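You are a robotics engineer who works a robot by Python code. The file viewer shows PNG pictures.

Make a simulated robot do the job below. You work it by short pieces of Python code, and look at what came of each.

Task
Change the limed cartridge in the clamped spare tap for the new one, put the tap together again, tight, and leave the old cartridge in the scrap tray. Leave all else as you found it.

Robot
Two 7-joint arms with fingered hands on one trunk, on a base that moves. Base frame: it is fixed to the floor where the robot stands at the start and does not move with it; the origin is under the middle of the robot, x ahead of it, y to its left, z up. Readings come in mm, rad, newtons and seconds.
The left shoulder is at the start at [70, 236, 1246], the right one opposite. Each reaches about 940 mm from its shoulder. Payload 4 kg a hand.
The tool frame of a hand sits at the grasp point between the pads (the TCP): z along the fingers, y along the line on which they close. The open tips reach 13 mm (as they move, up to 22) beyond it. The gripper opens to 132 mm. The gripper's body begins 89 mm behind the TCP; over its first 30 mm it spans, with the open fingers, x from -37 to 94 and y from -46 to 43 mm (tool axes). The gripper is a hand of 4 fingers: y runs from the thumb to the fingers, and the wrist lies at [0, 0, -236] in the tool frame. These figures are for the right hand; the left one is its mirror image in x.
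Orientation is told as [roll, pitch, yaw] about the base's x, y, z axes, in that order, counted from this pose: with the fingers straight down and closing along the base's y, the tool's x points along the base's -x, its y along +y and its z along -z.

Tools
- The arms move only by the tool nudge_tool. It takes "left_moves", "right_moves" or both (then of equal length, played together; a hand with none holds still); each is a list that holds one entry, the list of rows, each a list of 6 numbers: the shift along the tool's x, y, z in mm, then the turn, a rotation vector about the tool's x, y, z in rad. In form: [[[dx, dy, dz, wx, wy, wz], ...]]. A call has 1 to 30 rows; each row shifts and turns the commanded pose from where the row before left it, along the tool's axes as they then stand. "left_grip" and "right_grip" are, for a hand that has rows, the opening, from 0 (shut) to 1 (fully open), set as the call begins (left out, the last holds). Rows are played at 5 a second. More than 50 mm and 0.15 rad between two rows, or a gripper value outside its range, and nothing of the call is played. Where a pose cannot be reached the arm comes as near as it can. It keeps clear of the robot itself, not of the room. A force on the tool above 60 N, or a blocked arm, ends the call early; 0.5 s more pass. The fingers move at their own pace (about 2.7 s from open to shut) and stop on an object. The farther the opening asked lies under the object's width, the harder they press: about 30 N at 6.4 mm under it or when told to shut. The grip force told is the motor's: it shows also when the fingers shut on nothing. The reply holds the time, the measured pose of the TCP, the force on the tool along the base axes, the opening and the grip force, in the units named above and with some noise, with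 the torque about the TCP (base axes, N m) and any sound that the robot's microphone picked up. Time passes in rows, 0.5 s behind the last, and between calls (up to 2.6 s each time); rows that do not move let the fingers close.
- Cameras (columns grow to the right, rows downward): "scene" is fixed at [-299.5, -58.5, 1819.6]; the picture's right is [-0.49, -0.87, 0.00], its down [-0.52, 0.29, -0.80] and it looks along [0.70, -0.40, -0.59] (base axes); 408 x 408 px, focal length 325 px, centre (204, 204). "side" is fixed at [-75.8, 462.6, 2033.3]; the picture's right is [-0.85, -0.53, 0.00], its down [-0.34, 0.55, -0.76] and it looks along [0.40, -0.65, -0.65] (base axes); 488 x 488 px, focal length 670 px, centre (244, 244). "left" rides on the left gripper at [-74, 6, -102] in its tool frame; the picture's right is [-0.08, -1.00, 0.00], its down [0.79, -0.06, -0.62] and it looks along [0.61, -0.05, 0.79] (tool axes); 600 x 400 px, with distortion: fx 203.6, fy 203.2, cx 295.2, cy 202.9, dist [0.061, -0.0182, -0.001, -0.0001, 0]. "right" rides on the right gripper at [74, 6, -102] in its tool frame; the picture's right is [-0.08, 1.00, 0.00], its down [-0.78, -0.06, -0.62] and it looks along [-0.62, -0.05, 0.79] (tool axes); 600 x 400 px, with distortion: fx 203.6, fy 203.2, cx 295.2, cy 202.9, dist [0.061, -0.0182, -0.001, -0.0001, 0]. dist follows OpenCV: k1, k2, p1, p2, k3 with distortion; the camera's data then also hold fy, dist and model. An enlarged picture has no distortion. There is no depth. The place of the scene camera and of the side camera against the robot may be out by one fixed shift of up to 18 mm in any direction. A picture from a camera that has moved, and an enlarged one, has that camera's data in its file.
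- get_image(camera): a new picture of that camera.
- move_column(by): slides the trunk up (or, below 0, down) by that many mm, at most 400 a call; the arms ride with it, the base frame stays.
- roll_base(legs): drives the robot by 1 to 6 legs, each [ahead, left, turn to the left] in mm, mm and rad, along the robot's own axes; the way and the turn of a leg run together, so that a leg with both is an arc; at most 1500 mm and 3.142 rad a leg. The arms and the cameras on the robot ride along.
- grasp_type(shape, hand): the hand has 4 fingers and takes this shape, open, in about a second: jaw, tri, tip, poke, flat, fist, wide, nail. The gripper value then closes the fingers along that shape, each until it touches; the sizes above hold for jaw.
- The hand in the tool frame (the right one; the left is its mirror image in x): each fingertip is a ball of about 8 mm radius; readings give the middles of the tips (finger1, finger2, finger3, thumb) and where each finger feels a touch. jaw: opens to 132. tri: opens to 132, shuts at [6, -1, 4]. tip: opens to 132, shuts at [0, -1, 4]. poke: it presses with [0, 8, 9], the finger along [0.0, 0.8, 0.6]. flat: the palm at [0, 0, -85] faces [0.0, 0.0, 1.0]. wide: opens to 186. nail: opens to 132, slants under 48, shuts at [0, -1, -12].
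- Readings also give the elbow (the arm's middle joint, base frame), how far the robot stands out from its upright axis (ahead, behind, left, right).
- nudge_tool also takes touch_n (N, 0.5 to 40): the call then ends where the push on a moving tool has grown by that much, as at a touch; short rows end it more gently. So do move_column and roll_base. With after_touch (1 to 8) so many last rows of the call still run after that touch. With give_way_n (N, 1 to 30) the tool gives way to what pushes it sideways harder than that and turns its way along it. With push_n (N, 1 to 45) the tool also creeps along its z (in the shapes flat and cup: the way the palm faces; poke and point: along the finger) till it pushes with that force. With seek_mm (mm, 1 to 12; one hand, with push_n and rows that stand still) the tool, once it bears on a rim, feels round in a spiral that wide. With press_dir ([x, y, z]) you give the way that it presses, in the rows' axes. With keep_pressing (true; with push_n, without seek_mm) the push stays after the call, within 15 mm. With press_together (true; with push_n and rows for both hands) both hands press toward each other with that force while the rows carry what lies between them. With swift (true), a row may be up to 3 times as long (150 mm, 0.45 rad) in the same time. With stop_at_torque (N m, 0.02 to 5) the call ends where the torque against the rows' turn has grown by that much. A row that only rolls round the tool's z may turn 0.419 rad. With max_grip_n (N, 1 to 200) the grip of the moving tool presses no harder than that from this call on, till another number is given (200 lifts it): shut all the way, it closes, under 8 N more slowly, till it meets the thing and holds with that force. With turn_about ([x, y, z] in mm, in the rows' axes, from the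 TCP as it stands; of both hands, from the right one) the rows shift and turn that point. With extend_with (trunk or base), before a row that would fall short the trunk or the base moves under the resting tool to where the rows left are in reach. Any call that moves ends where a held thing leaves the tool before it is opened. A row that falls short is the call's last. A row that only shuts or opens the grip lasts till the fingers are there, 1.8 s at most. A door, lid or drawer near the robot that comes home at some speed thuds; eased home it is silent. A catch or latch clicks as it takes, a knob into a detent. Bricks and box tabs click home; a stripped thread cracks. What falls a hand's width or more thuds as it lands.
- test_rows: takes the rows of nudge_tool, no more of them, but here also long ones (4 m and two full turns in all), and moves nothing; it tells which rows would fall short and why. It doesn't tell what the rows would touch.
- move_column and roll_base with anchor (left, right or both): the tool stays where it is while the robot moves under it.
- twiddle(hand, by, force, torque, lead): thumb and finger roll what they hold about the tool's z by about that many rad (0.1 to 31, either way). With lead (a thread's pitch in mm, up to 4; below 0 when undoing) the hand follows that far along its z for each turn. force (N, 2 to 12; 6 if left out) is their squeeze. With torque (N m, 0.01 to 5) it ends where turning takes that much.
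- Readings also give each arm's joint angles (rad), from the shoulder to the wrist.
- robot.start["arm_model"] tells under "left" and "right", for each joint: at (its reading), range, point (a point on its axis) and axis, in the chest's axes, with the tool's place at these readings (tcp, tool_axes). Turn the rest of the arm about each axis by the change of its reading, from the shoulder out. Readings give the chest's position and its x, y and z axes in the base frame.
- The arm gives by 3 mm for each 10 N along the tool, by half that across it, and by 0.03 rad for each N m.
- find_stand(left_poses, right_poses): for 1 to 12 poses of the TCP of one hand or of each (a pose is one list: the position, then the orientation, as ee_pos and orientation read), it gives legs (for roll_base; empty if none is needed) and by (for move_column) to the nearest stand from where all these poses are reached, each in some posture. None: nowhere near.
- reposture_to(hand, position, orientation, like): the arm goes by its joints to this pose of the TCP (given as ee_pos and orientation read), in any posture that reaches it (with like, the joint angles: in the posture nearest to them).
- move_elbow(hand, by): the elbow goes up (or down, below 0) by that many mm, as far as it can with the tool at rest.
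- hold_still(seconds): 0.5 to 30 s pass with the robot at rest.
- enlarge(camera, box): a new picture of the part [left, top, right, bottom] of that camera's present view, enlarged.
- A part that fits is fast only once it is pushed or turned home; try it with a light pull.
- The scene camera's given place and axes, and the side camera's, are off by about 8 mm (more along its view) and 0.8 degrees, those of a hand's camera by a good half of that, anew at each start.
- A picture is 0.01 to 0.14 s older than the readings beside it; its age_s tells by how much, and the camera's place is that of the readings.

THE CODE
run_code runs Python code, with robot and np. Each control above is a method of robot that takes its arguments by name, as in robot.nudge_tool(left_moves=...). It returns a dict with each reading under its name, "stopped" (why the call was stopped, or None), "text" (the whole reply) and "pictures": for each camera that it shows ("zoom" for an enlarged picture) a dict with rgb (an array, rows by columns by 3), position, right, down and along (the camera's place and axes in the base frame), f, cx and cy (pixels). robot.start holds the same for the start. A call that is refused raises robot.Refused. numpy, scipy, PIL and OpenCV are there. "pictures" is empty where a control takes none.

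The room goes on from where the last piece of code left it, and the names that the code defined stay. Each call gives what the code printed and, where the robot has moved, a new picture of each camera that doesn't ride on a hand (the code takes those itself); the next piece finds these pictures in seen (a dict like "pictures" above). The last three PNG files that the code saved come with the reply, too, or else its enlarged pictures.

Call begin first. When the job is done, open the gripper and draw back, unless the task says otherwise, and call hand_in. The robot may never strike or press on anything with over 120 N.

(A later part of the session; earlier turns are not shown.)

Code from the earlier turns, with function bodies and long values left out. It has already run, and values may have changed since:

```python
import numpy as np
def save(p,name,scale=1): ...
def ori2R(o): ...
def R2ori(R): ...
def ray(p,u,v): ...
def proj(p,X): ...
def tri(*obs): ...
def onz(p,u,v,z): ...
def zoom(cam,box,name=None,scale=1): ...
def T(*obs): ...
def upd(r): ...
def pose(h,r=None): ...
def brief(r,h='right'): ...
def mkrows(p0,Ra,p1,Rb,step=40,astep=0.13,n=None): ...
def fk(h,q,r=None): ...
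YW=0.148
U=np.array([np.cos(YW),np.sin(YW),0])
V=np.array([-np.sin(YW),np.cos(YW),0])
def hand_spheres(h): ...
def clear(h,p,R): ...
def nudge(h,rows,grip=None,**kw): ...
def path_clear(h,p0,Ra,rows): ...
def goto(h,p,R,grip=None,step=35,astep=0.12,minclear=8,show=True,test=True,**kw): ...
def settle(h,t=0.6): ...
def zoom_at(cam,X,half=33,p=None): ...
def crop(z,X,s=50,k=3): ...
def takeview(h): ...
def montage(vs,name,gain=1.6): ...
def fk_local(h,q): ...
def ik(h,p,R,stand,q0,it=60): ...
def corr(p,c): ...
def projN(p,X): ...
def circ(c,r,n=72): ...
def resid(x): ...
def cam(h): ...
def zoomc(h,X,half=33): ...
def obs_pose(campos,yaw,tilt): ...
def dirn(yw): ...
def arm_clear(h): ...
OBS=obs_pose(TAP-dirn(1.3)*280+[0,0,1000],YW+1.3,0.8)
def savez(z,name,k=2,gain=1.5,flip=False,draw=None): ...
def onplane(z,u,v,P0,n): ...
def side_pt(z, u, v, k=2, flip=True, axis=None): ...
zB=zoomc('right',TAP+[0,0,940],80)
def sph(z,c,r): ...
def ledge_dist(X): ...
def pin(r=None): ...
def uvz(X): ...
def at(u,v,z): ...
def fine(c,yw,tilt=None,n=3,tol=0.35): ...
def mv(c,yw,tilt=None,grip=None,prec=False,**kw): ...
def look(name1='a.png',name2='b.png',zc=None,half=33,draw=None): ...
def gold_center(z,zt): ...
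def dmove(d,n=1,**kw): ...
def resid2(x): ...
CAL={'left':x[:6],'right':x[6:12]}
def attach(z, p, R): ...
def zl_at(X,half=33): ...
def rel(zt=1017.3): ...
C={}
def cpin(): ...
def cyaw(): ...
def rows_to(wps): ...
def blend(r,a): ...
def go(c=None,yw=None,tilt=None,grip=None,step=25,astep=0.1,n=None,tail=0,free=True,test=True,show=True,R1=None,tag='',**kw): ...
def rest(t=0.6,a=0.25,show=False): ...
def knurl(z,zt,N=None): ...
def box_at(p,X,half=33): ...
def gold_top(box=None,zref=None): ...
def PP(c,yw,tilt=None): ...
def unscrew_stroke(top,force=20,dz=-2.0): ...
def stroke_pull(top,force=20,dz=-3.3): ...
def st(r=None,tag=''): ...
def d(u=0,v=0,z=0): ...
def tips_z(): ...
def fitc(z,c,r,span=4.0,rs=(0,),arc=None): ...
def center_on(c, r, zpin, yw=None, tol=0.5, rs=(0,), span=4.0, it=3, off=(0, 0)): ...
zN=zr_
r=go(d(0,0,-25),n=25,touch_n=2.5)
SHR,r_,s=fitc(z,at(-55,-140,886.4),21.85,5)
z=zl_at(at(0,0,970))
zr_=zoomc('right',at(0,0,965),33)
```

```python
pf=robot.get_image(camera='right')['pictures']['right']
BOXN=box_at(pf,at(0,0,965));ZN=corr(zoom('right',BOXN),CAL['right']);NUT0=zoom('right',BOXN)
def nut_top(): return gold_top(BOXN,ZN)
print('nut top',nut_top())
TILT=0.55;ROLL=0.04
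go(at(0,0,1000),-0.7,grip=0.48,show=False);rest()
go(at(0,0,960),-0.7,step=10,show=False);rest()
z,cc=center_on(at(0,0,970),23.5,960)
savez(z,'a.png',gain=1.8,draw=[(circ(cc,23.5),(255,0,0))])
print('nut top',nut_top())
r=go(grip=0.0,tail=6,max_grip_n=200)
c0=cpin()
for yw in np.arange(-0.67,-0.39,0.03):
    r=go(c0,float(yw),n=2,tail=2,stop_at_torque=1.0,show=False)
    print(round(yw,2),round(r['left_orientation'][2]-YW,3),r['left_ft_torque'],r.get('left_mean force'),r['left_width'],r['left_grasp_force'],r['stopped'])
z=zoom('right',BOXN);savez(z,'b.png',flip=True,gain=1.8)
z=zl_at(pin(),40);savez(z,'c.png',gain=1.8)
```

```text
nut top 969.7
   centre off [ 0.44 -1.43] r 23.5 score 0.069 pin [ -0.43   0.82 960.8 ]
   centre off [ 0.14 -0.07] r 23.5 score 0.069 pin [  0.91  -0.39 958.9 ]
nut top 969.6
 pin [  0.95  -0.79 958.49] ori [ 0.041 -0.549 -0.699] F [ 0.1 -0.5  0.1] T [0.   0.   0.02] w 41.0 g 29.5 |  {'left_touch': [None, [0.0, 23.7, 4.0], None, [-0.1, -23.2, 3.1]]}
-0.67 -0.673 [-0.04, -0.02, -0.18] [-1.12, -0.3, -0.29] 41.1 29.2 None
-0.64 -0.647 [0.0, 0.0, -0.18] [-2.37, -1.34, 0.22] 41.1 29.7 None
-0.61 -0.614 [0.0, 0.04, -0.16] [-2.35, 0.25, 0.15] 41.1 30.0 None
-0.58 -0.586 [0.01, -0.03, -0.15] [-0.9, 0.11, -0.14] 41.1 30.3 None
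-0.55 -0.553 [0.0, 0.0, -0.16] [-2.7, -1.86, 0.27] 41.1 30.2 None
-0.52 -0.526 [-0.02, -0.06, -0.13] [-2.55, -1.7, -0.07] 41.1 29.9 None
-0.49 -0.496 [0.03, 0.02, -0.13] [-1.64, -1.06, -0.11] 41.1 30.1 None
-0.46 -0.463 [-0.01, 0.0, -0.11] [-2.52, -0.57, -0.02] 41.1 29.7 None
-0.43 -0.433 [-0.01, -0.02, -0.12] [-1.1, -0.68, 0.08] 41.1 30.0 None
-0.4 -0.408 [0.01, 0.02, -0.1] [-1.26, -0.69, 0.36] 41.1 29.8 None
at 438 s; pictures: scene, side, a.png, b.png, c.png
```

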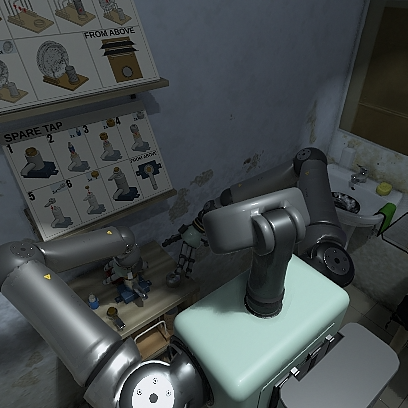

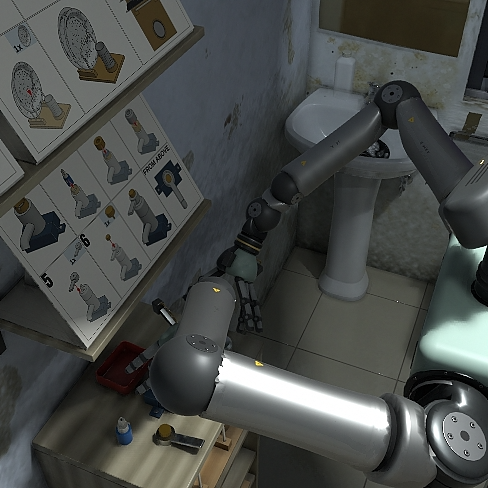

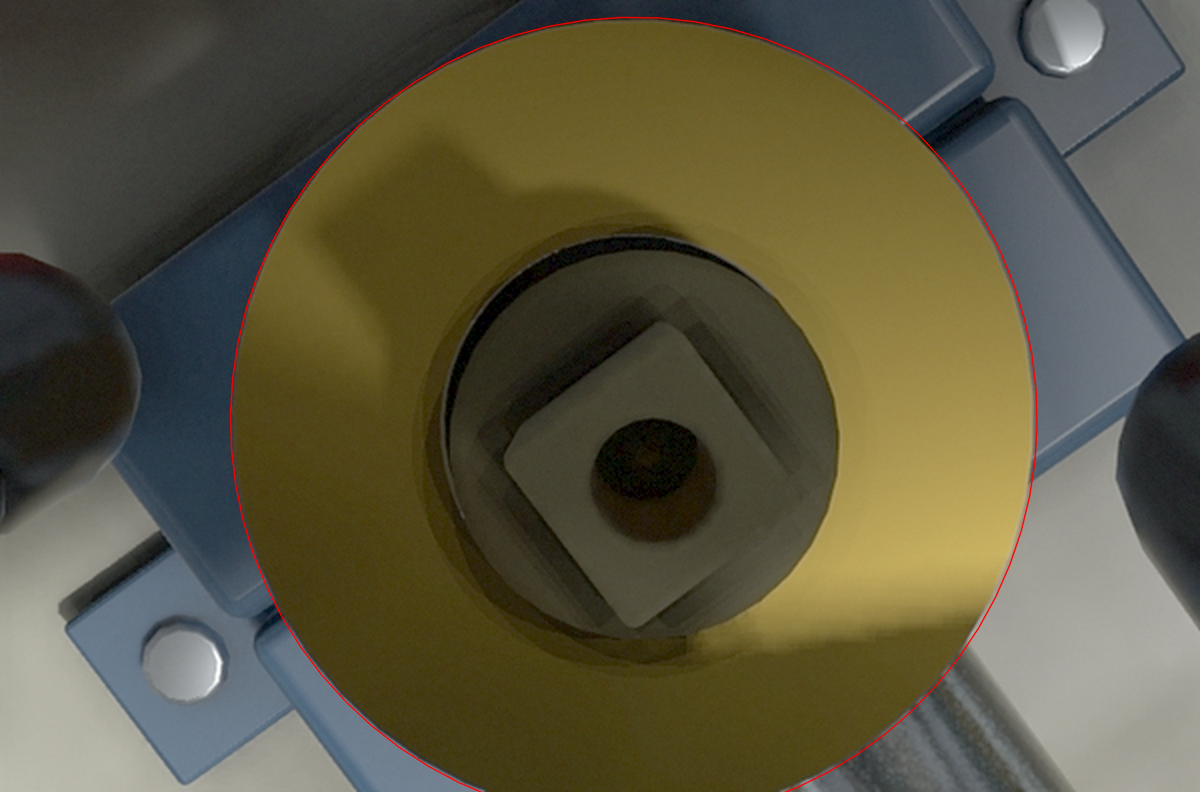

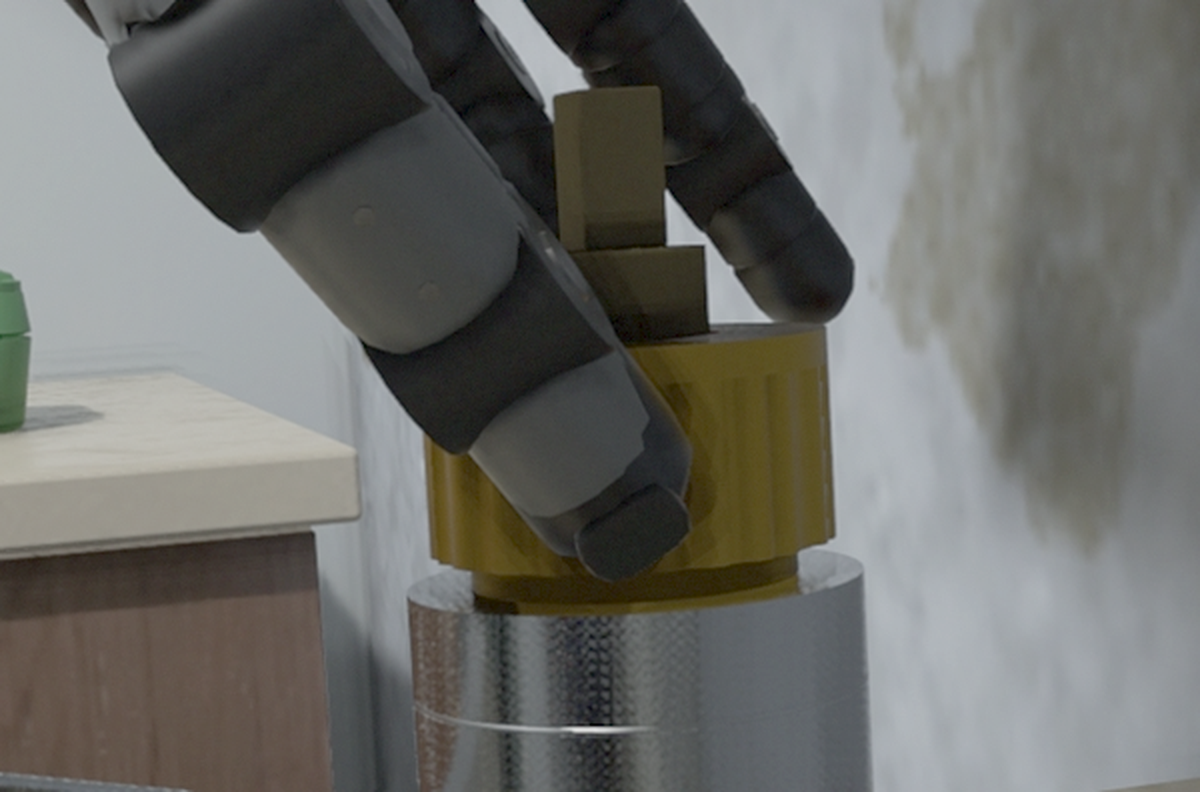

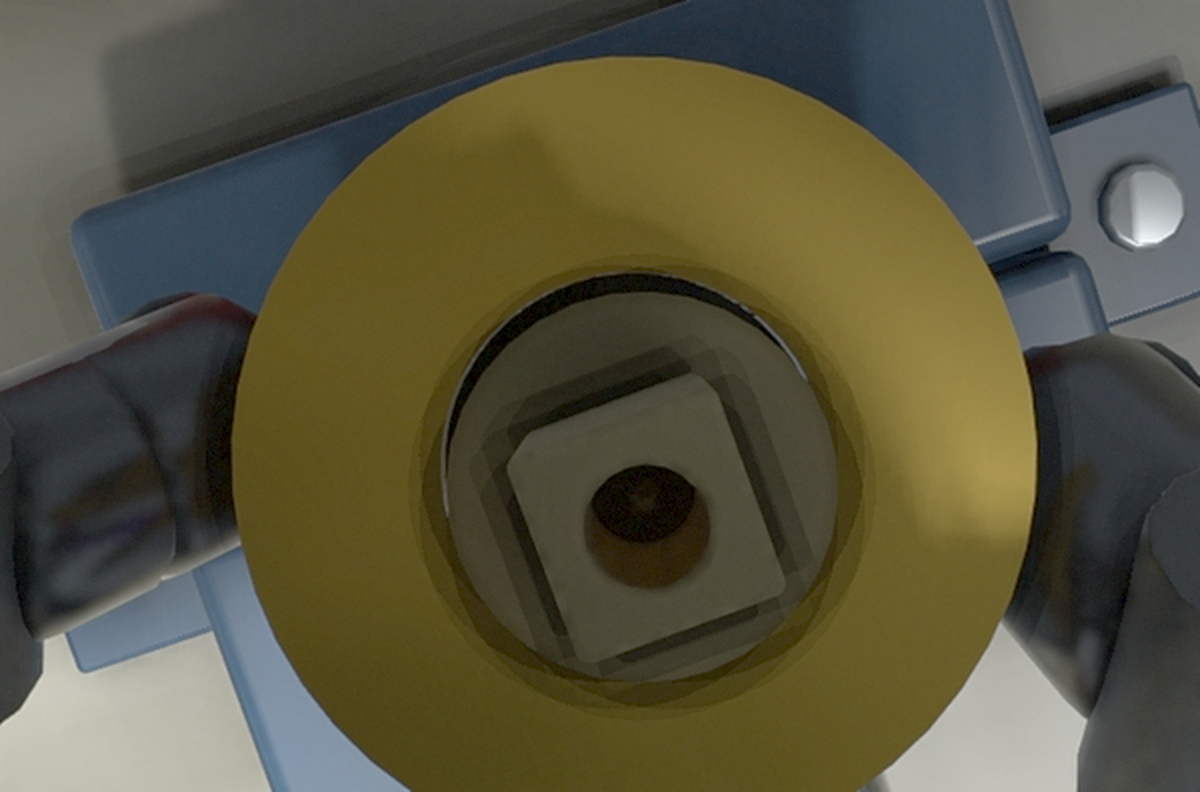

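```python
for yw in (-0.3,-0.2,-0.1,0.0,0.2,0.45,0.7):
    r=go(c0+[0,0,0.3*(yw+0.7)],float(yw),astep=0.06,tail=2,stop_at_torque=1.0,show=False)
    print(round(yw,2),r['left_ft_torque'],r.get('left_mean force'),r['left_width'],r['stopped'])
go(grip=0.46,tail=3,show=False);go(None,-0.7,astep=0.14,show=False);rest(0.5,0.2)
h=nut_top();print('top',h)
def nut_stroke(top,force=18,pull=True):
    zc=top-9.0
    go(at(0,0,zc),-0.7,show=False);rest(0.5,0.2)
    z=zl_at(at(0,0,top));cc,_,s=fitc(z,at(0,0,top),23.5,2.5);e=cc-pin();e[2]=0
    if np.linalg.norm(e)>0.8:
        C['p']=C['p']-0.6*e;go(at(0,0,zc),-0.7,show=False)
    r1=go(grip=0.0,tail=4,max_grip_n=force,show=False)
    r2=go(at(0,0,zc+0.4),0.7,astep=0.09,stop_at_torque=0.4,tail=2,show=False)
    h1=nut_top();h2=h1;f=None
    if pull:
        r3=go(at(0,0,zc+2.9),n=3,tail=3,show=False);h2=nut_top();f=r3['left_mean force']
    print('e',np.round([e@U,e@V],1),'w',r2['left_width'],'T',r2['left_ft_torque'],'F',r2.get('left_mean force'),'top',h1,'pulled',h2,f,r2['stopped'])
    if h2-h1>1.0: return h1,True
    if pull: go(at(0,0,zc+0.4),n=2,show=False)
    go(grip=0.46,tail=3,show=False);go(at(0,0,zc+0.4),-0.7,astep=0.14,show=False);rest(0.5,0.2)
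    return nut_top(),False
for i in range(5):
    h,free=nut_stroke(h+0.0,pull=i>=2)
    if free: break
print(h,free)
z=zoom('right',BOXN);savez(z,'b.png',flip=True,gain=1.8)
```

```text
-0.3 [0.01, 0.02, -0.07] [-1.33, -0.53, 0.15] 41.1 None
-0.2 [0.01, -0.03, -0.14] [0.22, -1.87, -0.13] 41.1 None
-0.1 [0.01, 0.0, -0.04] [1.73, -2.98, -0.07] 41.1 None
0.0 [-0.02, 0.01, -0.07] [1.32, -1.08, 0.0] 41.1 None
0.2 [0.01, 0.0, -0.07] [-1.55, -2.55, -0.13] 41.1 None
0.45 [0.0, 0.01, -0.03] [-0.37, -2.64, 0.29] 41.1 None
0.7 [0.01, -0.03, -0.02] [1.59, -1.73, -0.36] 41.1 None
top 969.68
e [-0.8 -2. ] w 40.1 T [-0.05, -0.02, -0.06] F [1.13, 1.41, -0.05] top 970.1 pulled 970.1 None None
e [ 0.9 -0.6] w 39.4 T [0.02, -0.01, -0.03] F [3.42, 2.06, 0.15] top 970.6 pulled 970.6 None None
e [-0.8  1. ] w 41.0 T [0.02, 0.04, -0.03] F [0.89, -0.59, -0.07] top 970.9 pulled 970.9 [1.64, 0.09, -1.38] None
e [ 0.3 -1.4] w 41.4 T [-0.03, 0.01, -0.03] F [1.48, -1.03, -0.2] top 971.1 pulled 971.1 [-1.66, 0.4, -4.6] None
e [ 1.2 -0.2] w 40.3 T [-0.01, -0.02, 0.0] F [0.69, 1.1, 0.46] top 971.6 pulled 971.3 [-1.45, 0.94, -6.25] None
971.6 False
at 524 s; pictures: scene, side, b.png
```

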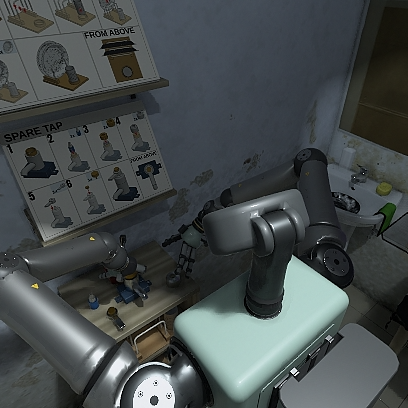

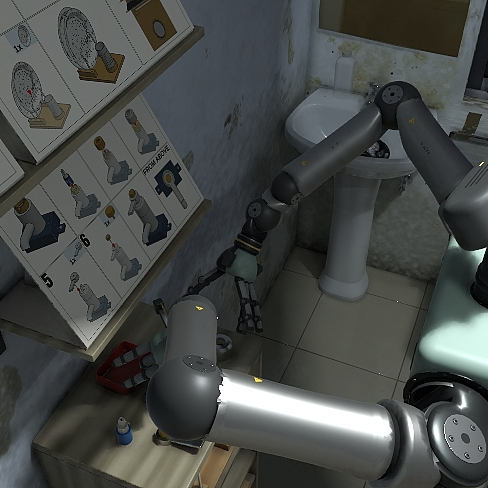

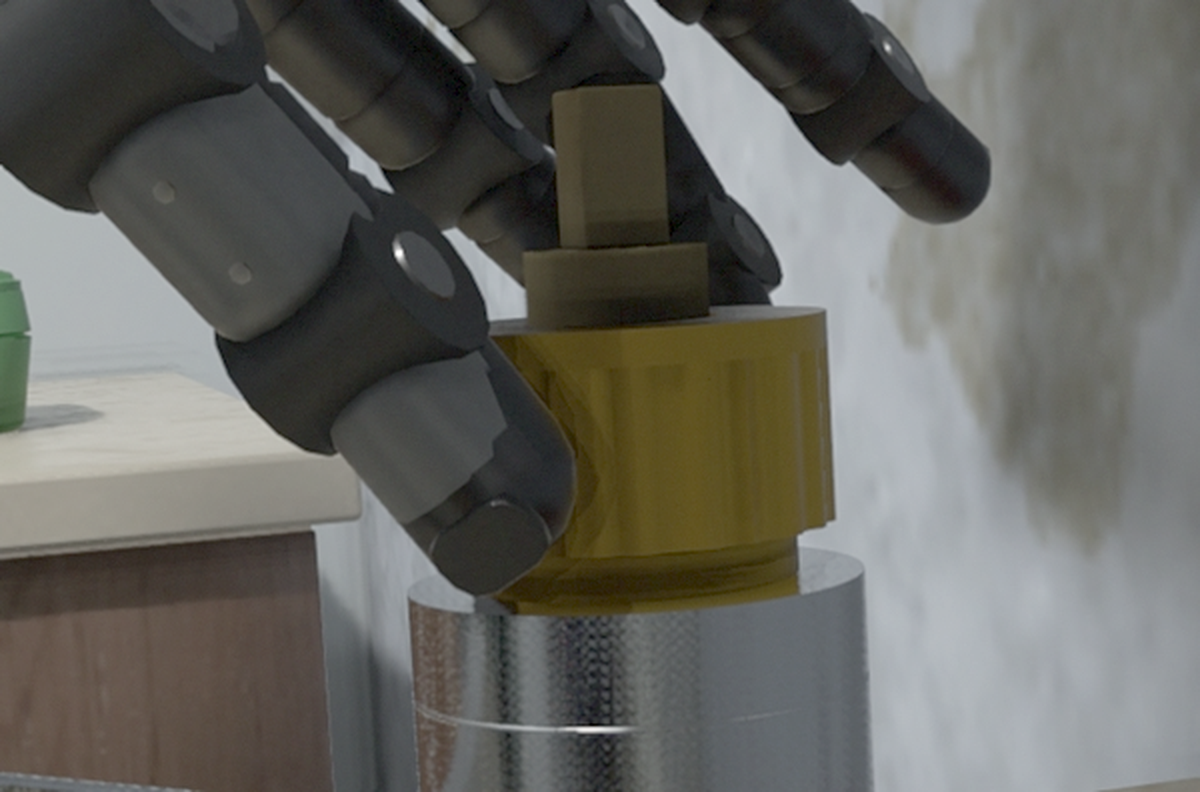

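```python
NS=6
for i in range(10):
    h,free=nut_stroke(h);NS+=1
    if free: break
print(h,free,NS)
z=zoom('right',BOXN);savez(z,'b.png',flip=True,gain=1.8)
```

```text
e [-0.3  0.4] w 41.5 T [-0.01, 0.0, -0.05] F [1.76, 2.91, -0.33] top 971.8 pulled 971.8 [1.17, 3.62, -4.16] None
e [-1.   0.4] w 40.6 T [0.01, -0.04, -0.04] F [2.69, 3.36, 2.84] top 972.1 pulled 972.1 [1.77, 3.75, -2.94] None
e [ 0.8 -0.8] w 40.4 T [0.01, -0.03, -0.05] F [3.14, 2.49, 0.37] top 972.6 pulled 972.6 [3.38, 2.47, -3.47] None
e [1.  1.3] w 40.2 T [-0.02, -0.03, -0.04] F [-0.56, -0.93, -0.06] top 972.8 pulled 973.0 [-0.53, -2.69, -6.08] None
e [ 1.  -0.7] w 41.2 T [0.01, -0.02, -0.05] F [-0.18, -0.23, 2.82] top 972.9 pulled 973.1 [-0.44, -2.47, -4.49] None
e [ 0.2 -0.3] w 40.5 T [0.03, 0.02, -0.03] F [1.69, -0.83, 0.02] top 973.45 pulled 973.5 [0.64, -2.49, -2.54] None
e [ 0.3 -0.1] w 41.5 T [-0.03, 0.0, -0.02] F [-0.03, 0.67, -0.04] top 973.6 pulled 974.0 [0.62, -0.29, -5.2] None
e [-1.  -1.3] w 40.8 T [0.02, -0.01, 0.0] F [2.44, 1.77, 0.62] top 974.8 pulled 976.3 [0.82, 0.95, -1.04] None
974.8 True 14
at 639 s; pictures: scene, side, b.png
```

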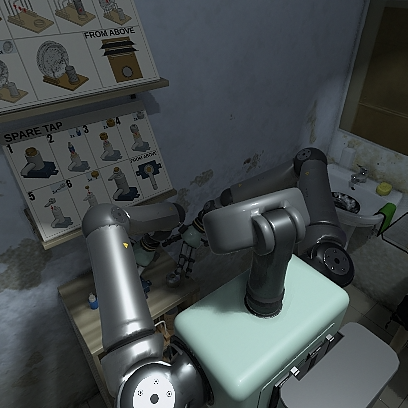

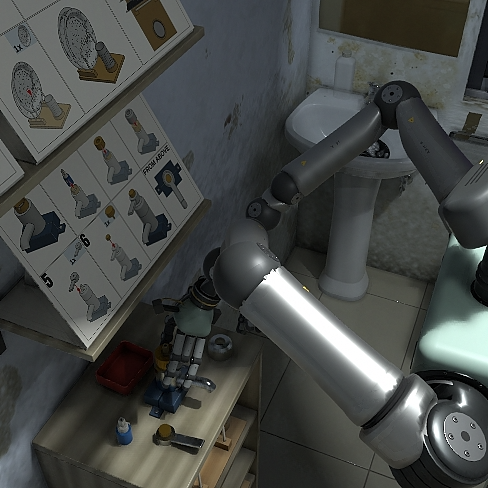

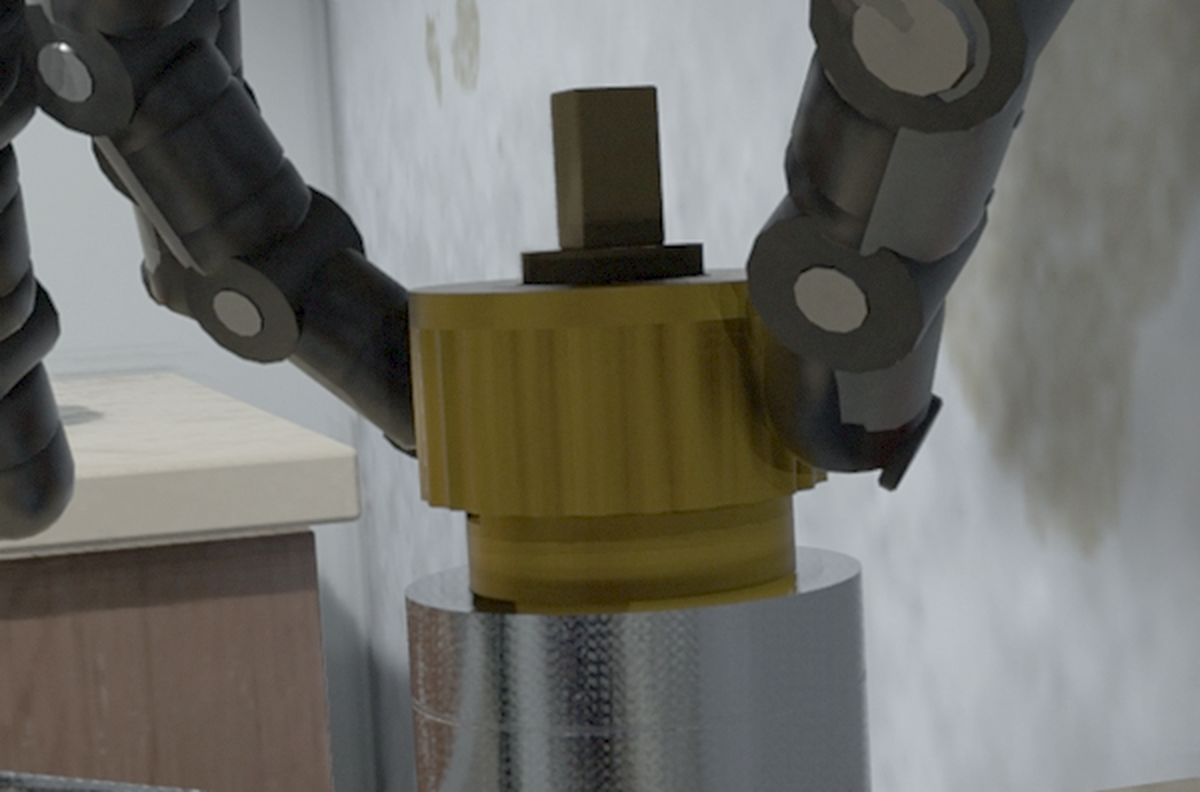

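```python
r=go(d(0,0,12),n=6,tail=2,touch_n=5)
z=zoom('right',BOXN);savez(z,'a.png',flip=True,gain=1.8)
r=go(d(0,0,42),n=14,tail=2,touch_n=5)
z=zoomc('right',at(0,0,985),45);savez(z,'b.png',flip=True,gain=1.8);zO=z
```

```text
pin [ -2.28  -0.71 977.8 ] ori [ 0.045 -0.552  0.694] F [-0.   0.2 -0.5] T [-0.02  0.02 -0.03] w 40.8 g 18.5 |  {'left_touch': [None, [0.2, 24.8, 3.5], None, [0.4, -22.1, 3.8]]}
 pin [  -1.13   -1.09 1019.8 ] ori [ 0.044 -0.55   0.696] F [ 0.1 -0.3 -0.8] T [ 0.01 -0.04  0.  ] w 41.2 g 18.1 |  {'left_touch': [None, [0.0, 24.2, 5.3], None, [0.0, -22.3, 4.2]]}
at 645 s; pictures: scene, side, a.png, b.png
```

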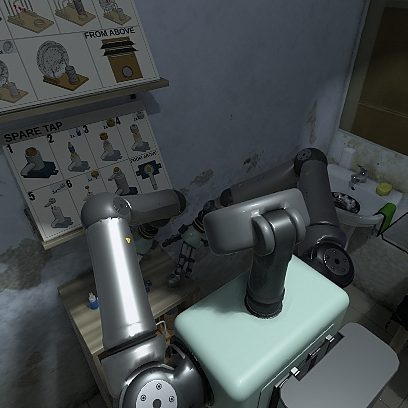

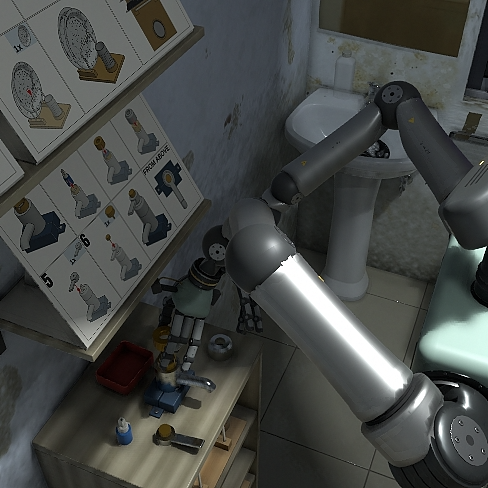

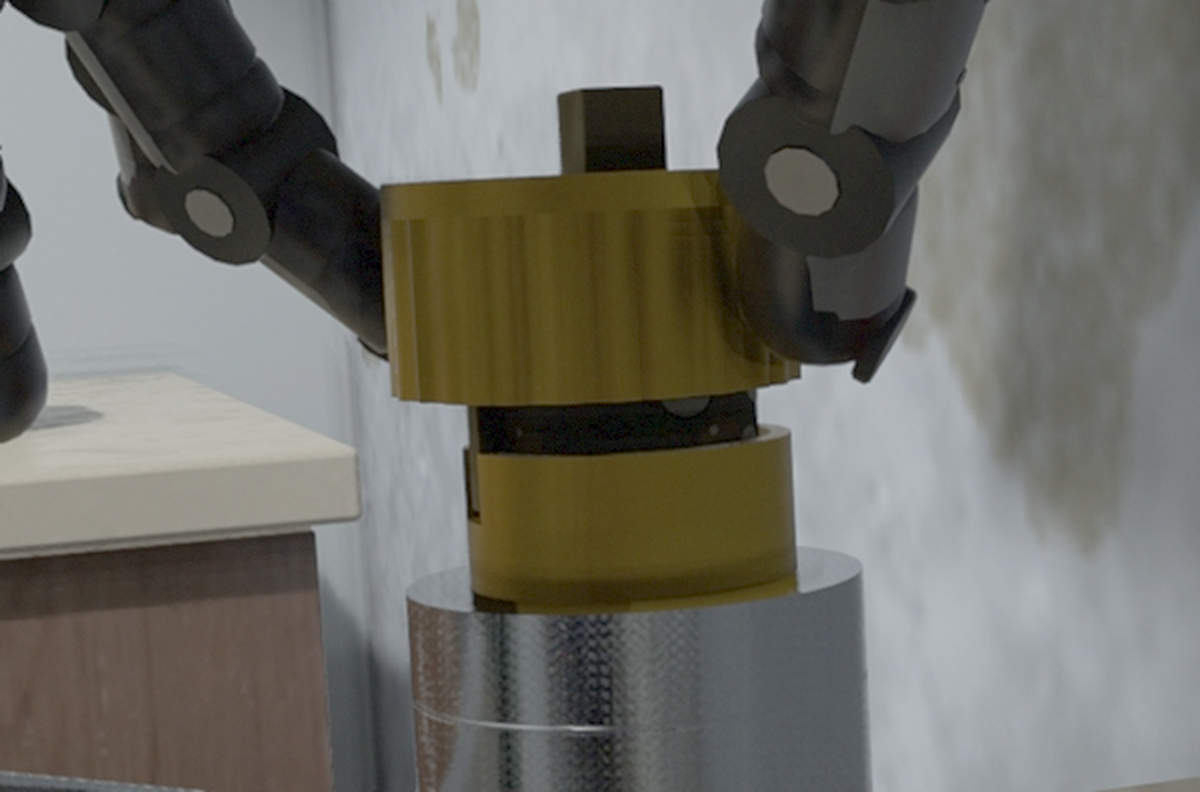

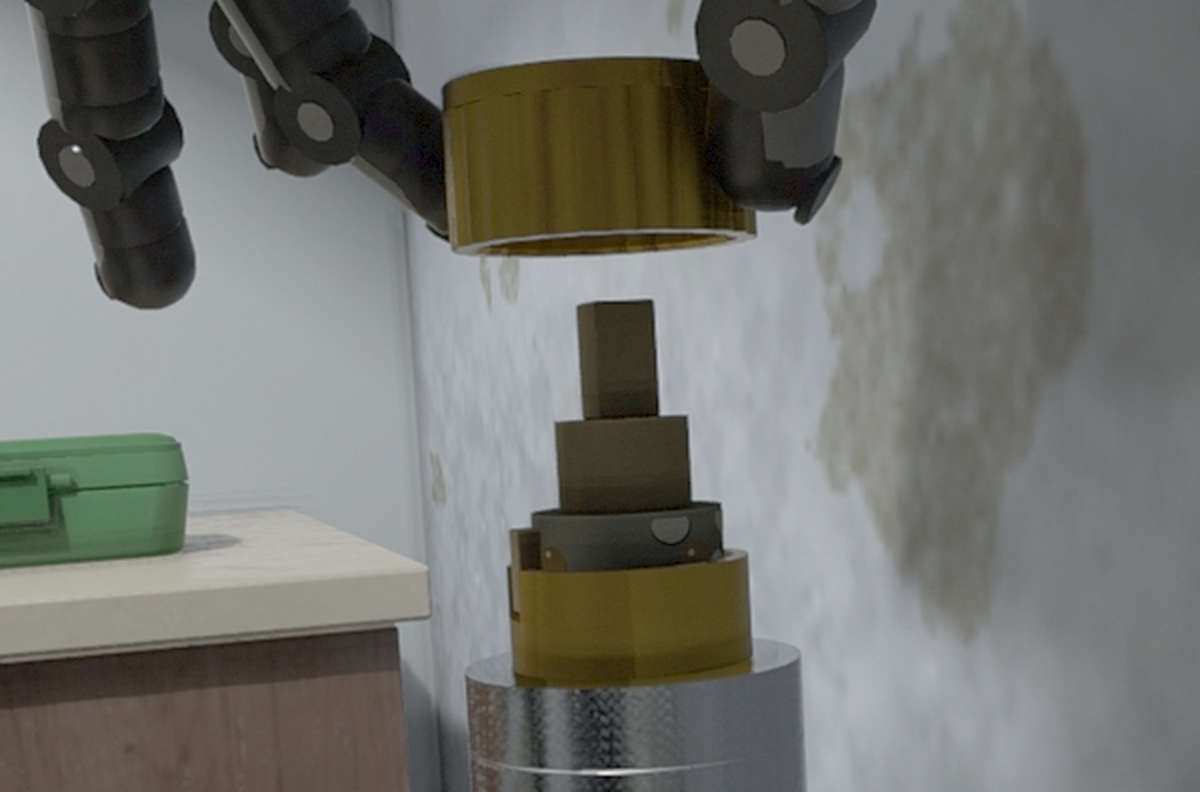

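```python
for n,uv in dict(stemTL=(577,305),stemTR=(653,300),neckTL=(555,422),neckTR=(688,416),bodyTL=(531,515),bodyTR=(721,506),lugT=(510,531),lugB=(514,612),colTL=(507,567),colTR=(747,555),tapL=(466,672),tapR=(800,652),nutBL=(452,249),nutBR=(756,235)).items(): print(n,side_pt(zO,*uv))
go(at(-60,0,1022),0.4,step=20)
go(at(-78,178,1000),0.0,step=25)
go(at(-78,178,880),0.0,step=15);rest(show=True)
savez(attach(robot.get_image(camera='left')['pictures']['left'],*pose('left')),'a.png')
```

```text
stemTL [ -6.5 997.8]
stemTR [  5.3 998. ]
neckTL [-11. 980.]
neckTR [  9.7 979.8]
bodyTL [-15.7 965.7]
bodyTR [ 14.1 965.5]
lugT [-19.1 963.4]
lugB [-19.3 950.6]
colTL [-19.9 957.8]
colTR [ 17.8 957.6]
tapL [-27.4 941.5]
tapR [ 25.5 941.7]
nutBL [ -25.2 1007.4]
nutBR [  21.7 1007.1]
 pin [ -61.57   -2.31 1021.19] ori [ 0.046 -0.548  0.401] F [ 1.  -0.1 -0.8] T [ 0.01  0.02 -0.02] w 41.2 g 17.5 |  {'left_touch': [None, [-1.0, 23.7, 5.2], None, [-0.2, -21.8, 3.5]]}
 pin [-78.26 177.32 997.09] ori [ 0.042 -0.547  0.002] F [ 0.5 -1.1 -1.5] T [ 0.04 -0.01  0.01] w 41.2 g 18.1 |  {'left_touch': [None, [0.4, 23.9, 5.4], None, [0.7, -21.6, 3.6]]}
 pin [-78.23 174.79 879.19] ori [ 0.041 -0.547  0.004] F [-0.6 -0.4 -0.1] T [-0.01  0.03 -0.01] w 41.2 g 17.9 |  {'left_touch': [None, [0.5, 24.0, 4.7], None, [-0.4, -22.3, 4.1]]}
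rest pin [-78.22 174.78 879.09] ori [ 0.039 -0.549  0.005] F [ 0.1  0.3 -1.2] T [ 0.01  0.04 -0.01] w 41.2 g 18.3 |  {'left_touch': [None, [0.1, 24.2, 5.6], None, [-0.3, -21.9, 4.3]]}
at 652 s; pictures: scene, side, a.png
```

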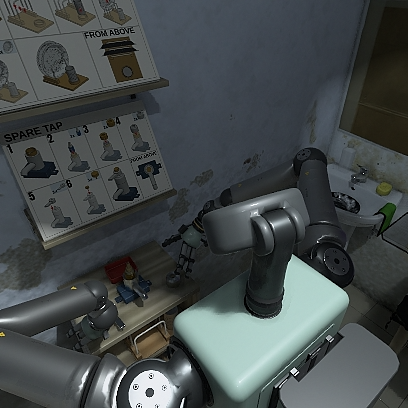

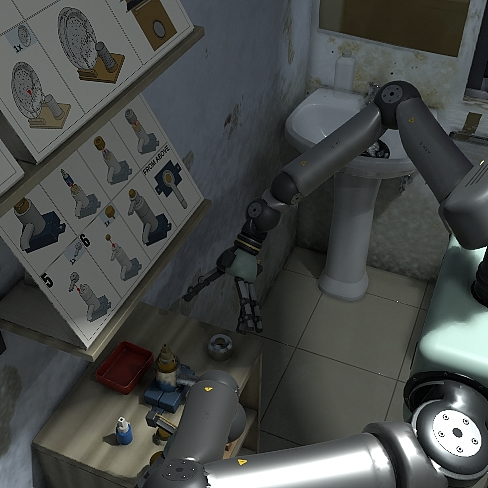

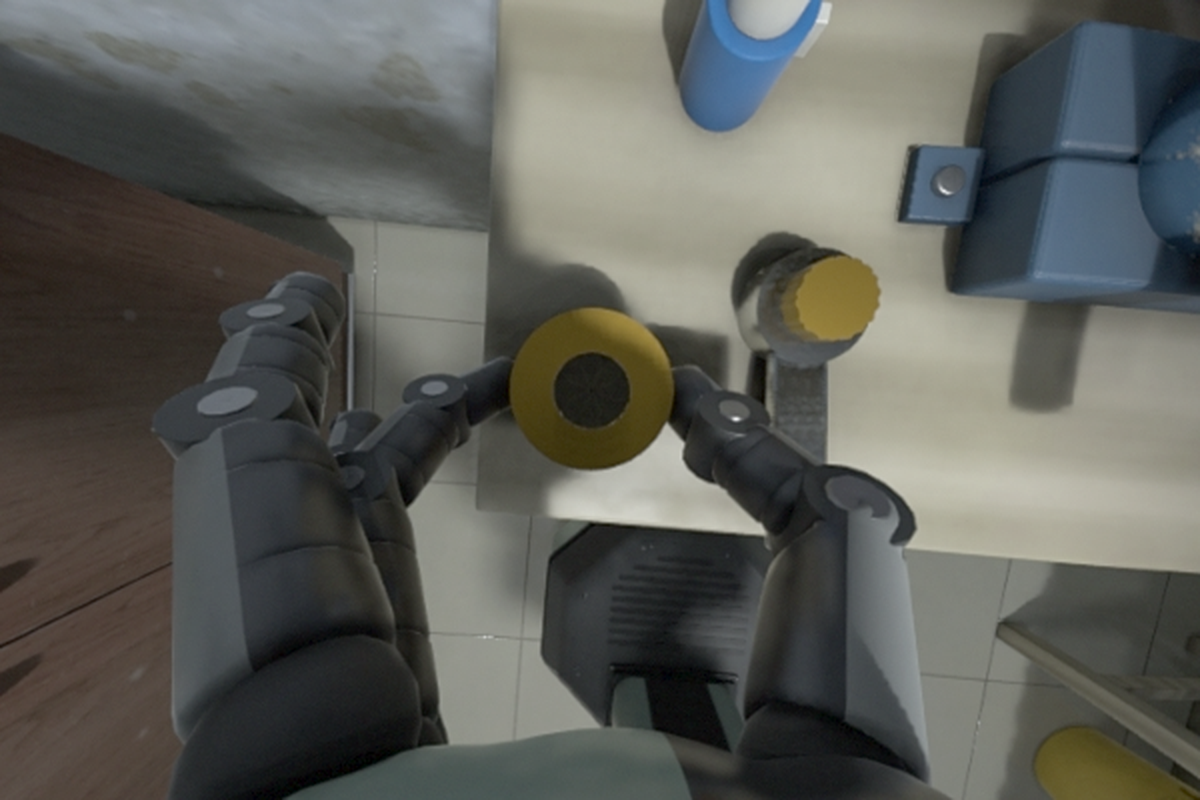

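```python
go(d(0,3,0),tail=1,show=False)
r=go(d(0,0,-24),n=24,touch_n=2.5)
rest(0.6,a=0.5,show=True)
go(grip=0.36,tail=3);go(d(0,0,1.5),grip=0.42,tail=3)
go(d(0,0,45),step=8);rest(show=True)
z=zl_at(at(-78,178,872),45);NUT,r_,s=fitc(z,at(-78,178,872),23.5,5);print('nut',uvz(NUT),s);savez(z,'a.png',draw=[(circ(NUT,23.5),(255,0,0))])
go(at(-60,150,1020),0.0,step=25,grip=0.3)
go(at(-12,0,1020),0.0,step=25);rest(show=True)
z=zl_at(at(0,0,965));savez(z,'b.png',gain=2.0);zold=z
savez(attach(robot.get_image(camera='left')['pictures']['left'],*pose('left')),'c.png');pfull=attach(robot.get_image(camera='left')['pictures']['left'],*pose('left'))
```

```text
pin [-78.18 179.82 862.39] ori [ 0.038 -0.549  0.005] F [-0.1  0.2 -0.1] T [-0.03  0.02 -0.01] w 41.2 g 18.0 | stopped in row 19 (left hand): the force on the tool changed by as much as was asked; the  {'left_touch': [None, [0.6, 25.6, 5.4], None, [0.3, -21.5, 4.4]]}
rest pin [-78.18 179.83 862.39] ori [ 0.039 -0.549  0.005] F [-0.2 -0.1 -0.2] T [-0.05  0.01 -0.03] w 41.2 g 17.8 |  {'left_touch': [None, [-0.2, 25.1, 4.8], None, [-0.4, -22.0, 3.7]]}
 pin [-78.06 179.91 862.59] ori [ 0.039 -0.549  0.005] F [-0.   0.1  0.5] T [-0.01 -0.02  0.01] w 46.7 g 0.0 |  {'left_touch': [None, None, None, [6.2, -35.1, 13.6]]}
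 pin [-79.26 181.4  862.59] ori [ 0.039 -0.549  0.005] F [0.2 0.  0.1] T [-0.   -0.02  0.03] w 54.5 g 0.1 |  
 pin [-78.59 179.09 909.2 ] ori [ 0.04  -0.55   0.006] F [ 0.8 -0.2  0.4] T [-0.   -0.01  0.01] w 54.5 g 0.2 |  
rest pin [-79.28 181.32 907.69] ori [ 0.042 -0.547  0.005] F [ 0.1 -0.2  0.2] T [-0.   -0.01  0.02] w 54.5 g 0.0 |  
nut [-78.37 183.01 872.  ] 0.08
 pin [ -60.97  148.13 1021.59] ori [ 0.04  -0.548 -0.004] F [0.9 0.1 0.3] T [0.   0.01 0.01] w 38.7 g 0.1 |  
 pin [ -11.68   -3.5  1020.29] ori [ 0.04  -0.548 -0.004] F [-0.6 -0.5 -0.5] T [ 0.04 -0.02  0.  ] w 38.9 g 0.0 |  
rest pin [ -11.76   -3.39 1020.4 ] ori [ 0.039 -0.55  -0.003] F [-0.  -0.  -0.1] T [ 0.06  0.   -0.03] w 38.9 g 0.0 |
at 667 s; pictures: scene, side, a.png, b.png, c.png
```

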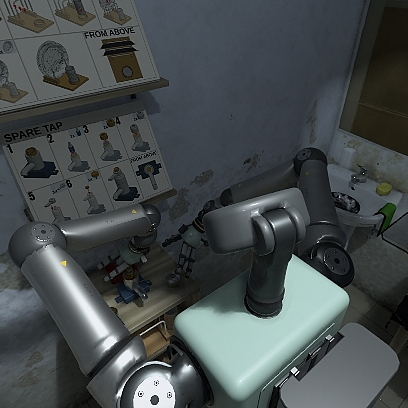

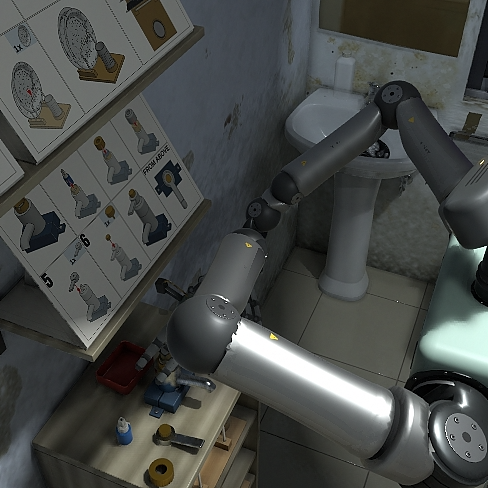

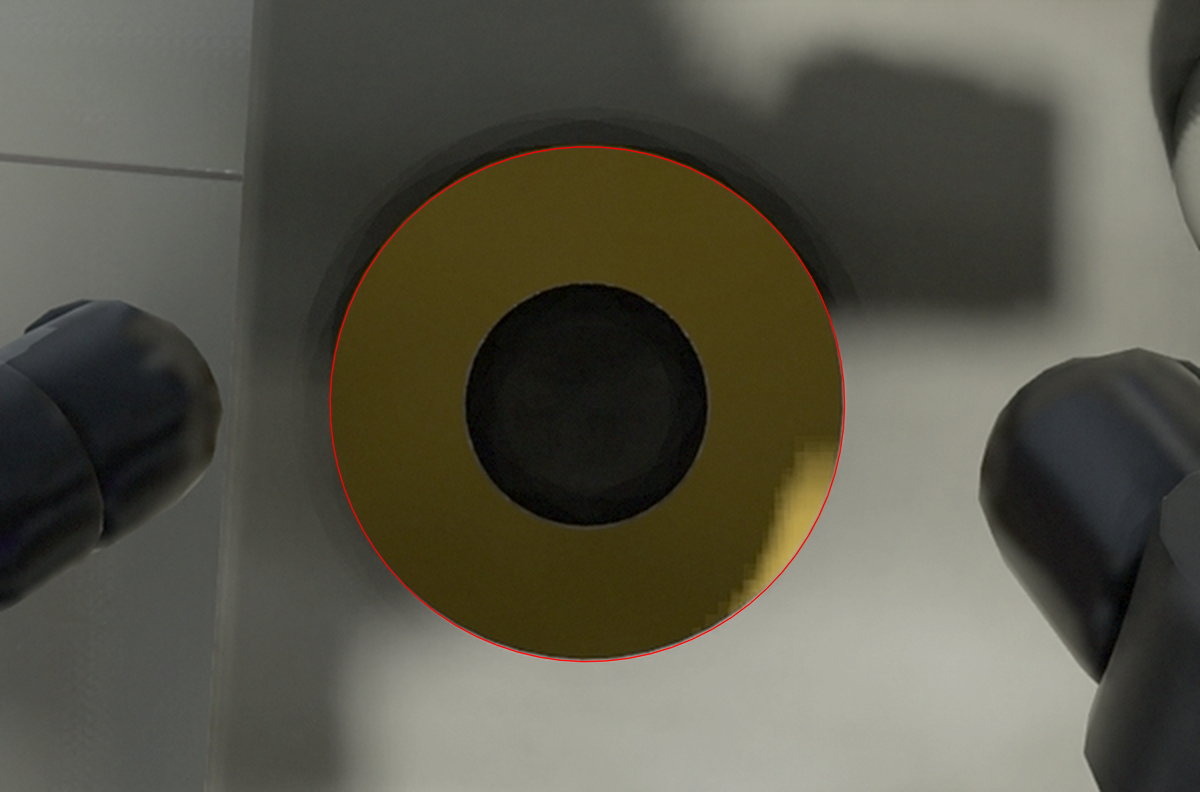

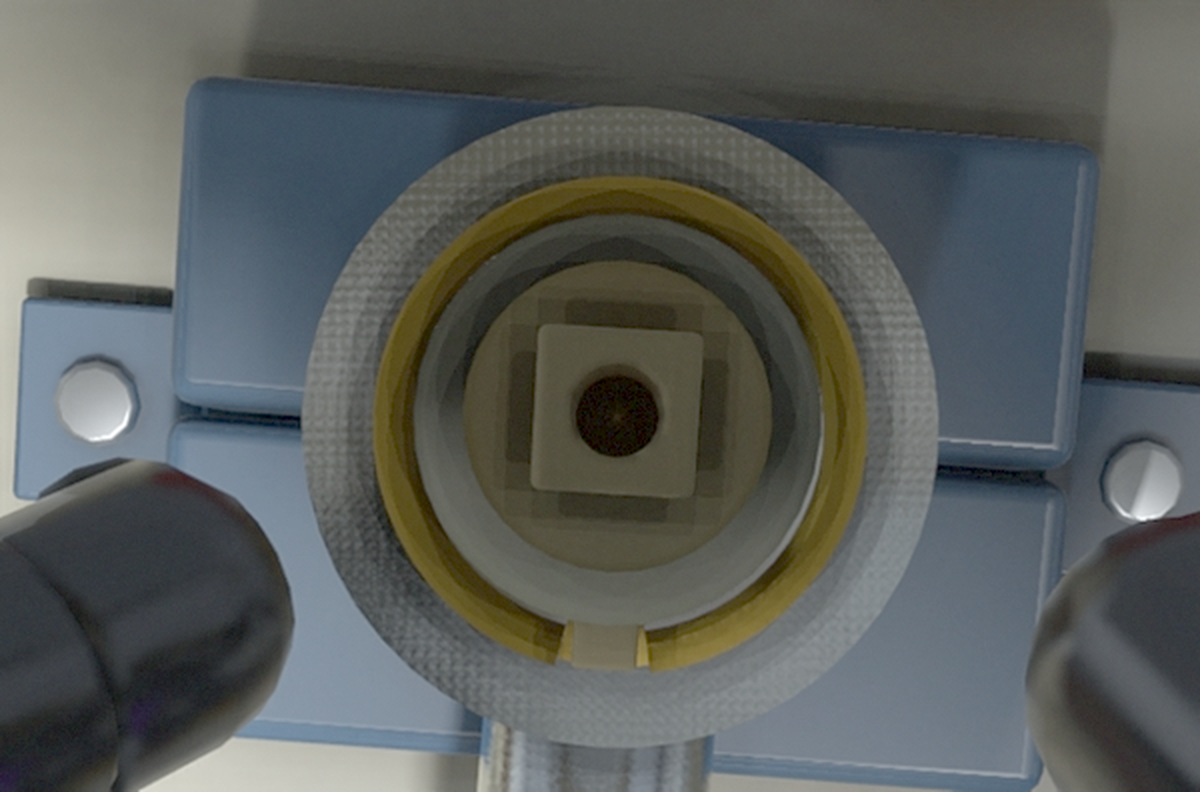

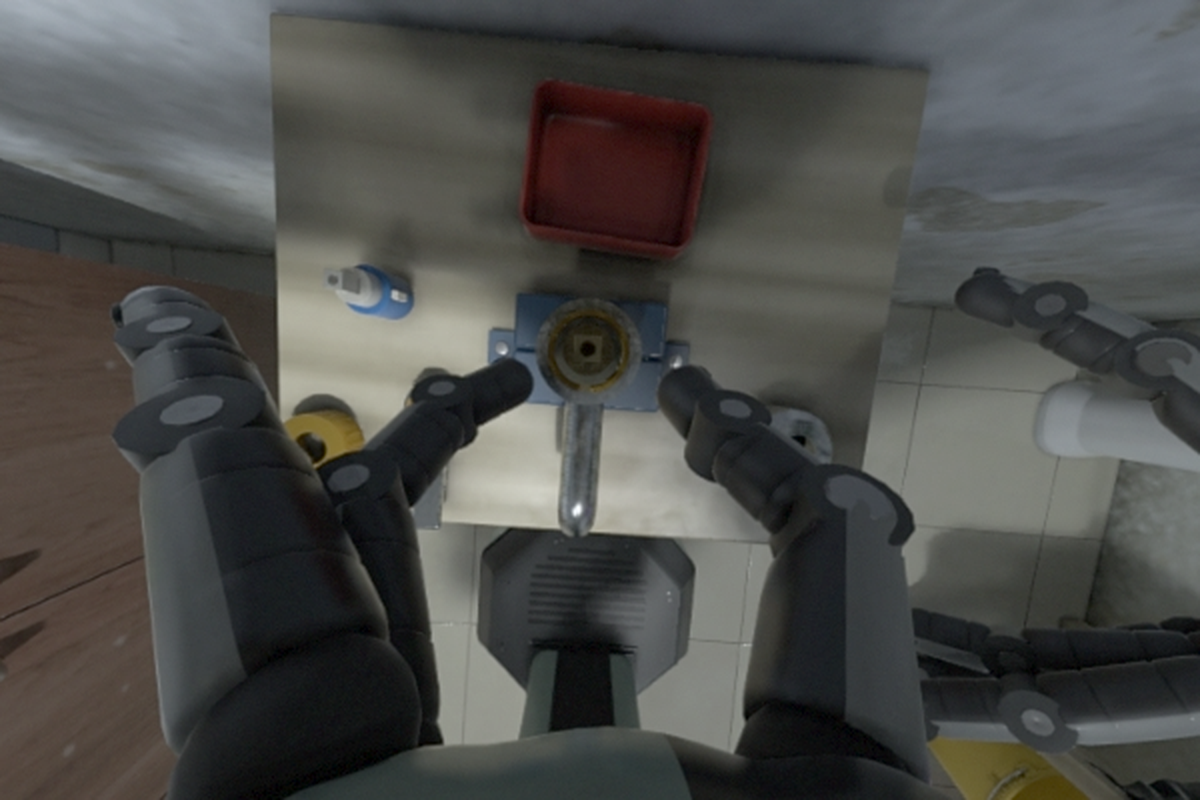

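```python
for n,uv in dict(FL=(540,82),FR=(712,105),NR=(686,259),NL=(519,232)).items(): print('tray',n,uvz(onz(pfull,uv[0]/2,uv[1]/2,876)))
for n,uv in dict(farL=(272,14),farR=(928,70)).items(): print('bench',n,uvz(onz(pfull,uv[0]/2,uv[1]/2,848)))
print('tray corner tri',uvz(tri((pfull,684/2,257/2),(zB,600-960/2,396-641/2))[0]),uvz(tri((pfull,523/2,230/2),(zB,600-805/2,396-514/2))[0]))
p,R=pose('left')
for n,uv,xx in [('DIP',(440,388),-9),('PIP',(348,476),-10),('IP',(735,408),-10),('MCP',(857,490),-12),('sDIP',(168,325),-32),('sPIP',(190,408),-33)]:
    X=onplane(pfull,uv[0]/2,uv[1]/2,p+R@[xx,0,0],R[:,0]);print(n,R.T@(X-p))
c,r_,s=fitc(zold,at(0,0,958),19,rs=(-0.3,0,0.3));print('collar',uvz(c),r_,s)
print('lug',uvz(onz(zold,606/2,668/2,963.4)),'stem corners',[uvz(onz(zold,a/2,b/2,998.2)) for a,b in [(538,324),(703,333),(694,498),(531,488)]])
```

```text
tray FL [158.78  41.43 876.  ]
tray FR [153.97 -62.86 876.  ]
tray NR [ 65.1  -57.47 876.  ]
tray NL [ 73.35  50.02 876.  ]
bench farL [198.67 218.39 848.  ]
bench farR [ 198.37 -205.65  848.  ]
tray corner tri [ 68.64 -57.2  878.02] [ 77.59  45.9  878.19]
DIP [ -9.     41.743 -11.653]
PIP [-10.     50.006 -43.858]
IP [-10.    -36.525 -14.525]
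MCP [-12.    -53.183 -42.814]
sDIP [-32.     83.358 -27.498]
sPIP [-33.     61.432 -52.017]
collar [  0.69  -0.1  958.  ] 18.85 0.079
lug [-17.57  -0.49 963.4 ] stem corners [array([  5.78,   5.01, 998.2 ]), array([  6.01,  -5.  , 998.2 ]), array([ -3.94,  -5.25, 998.2 ]), array([ -4.1 ,   4.72, 998.2 ])]
at 667 s; pictures: none, as the robot has not moved
```

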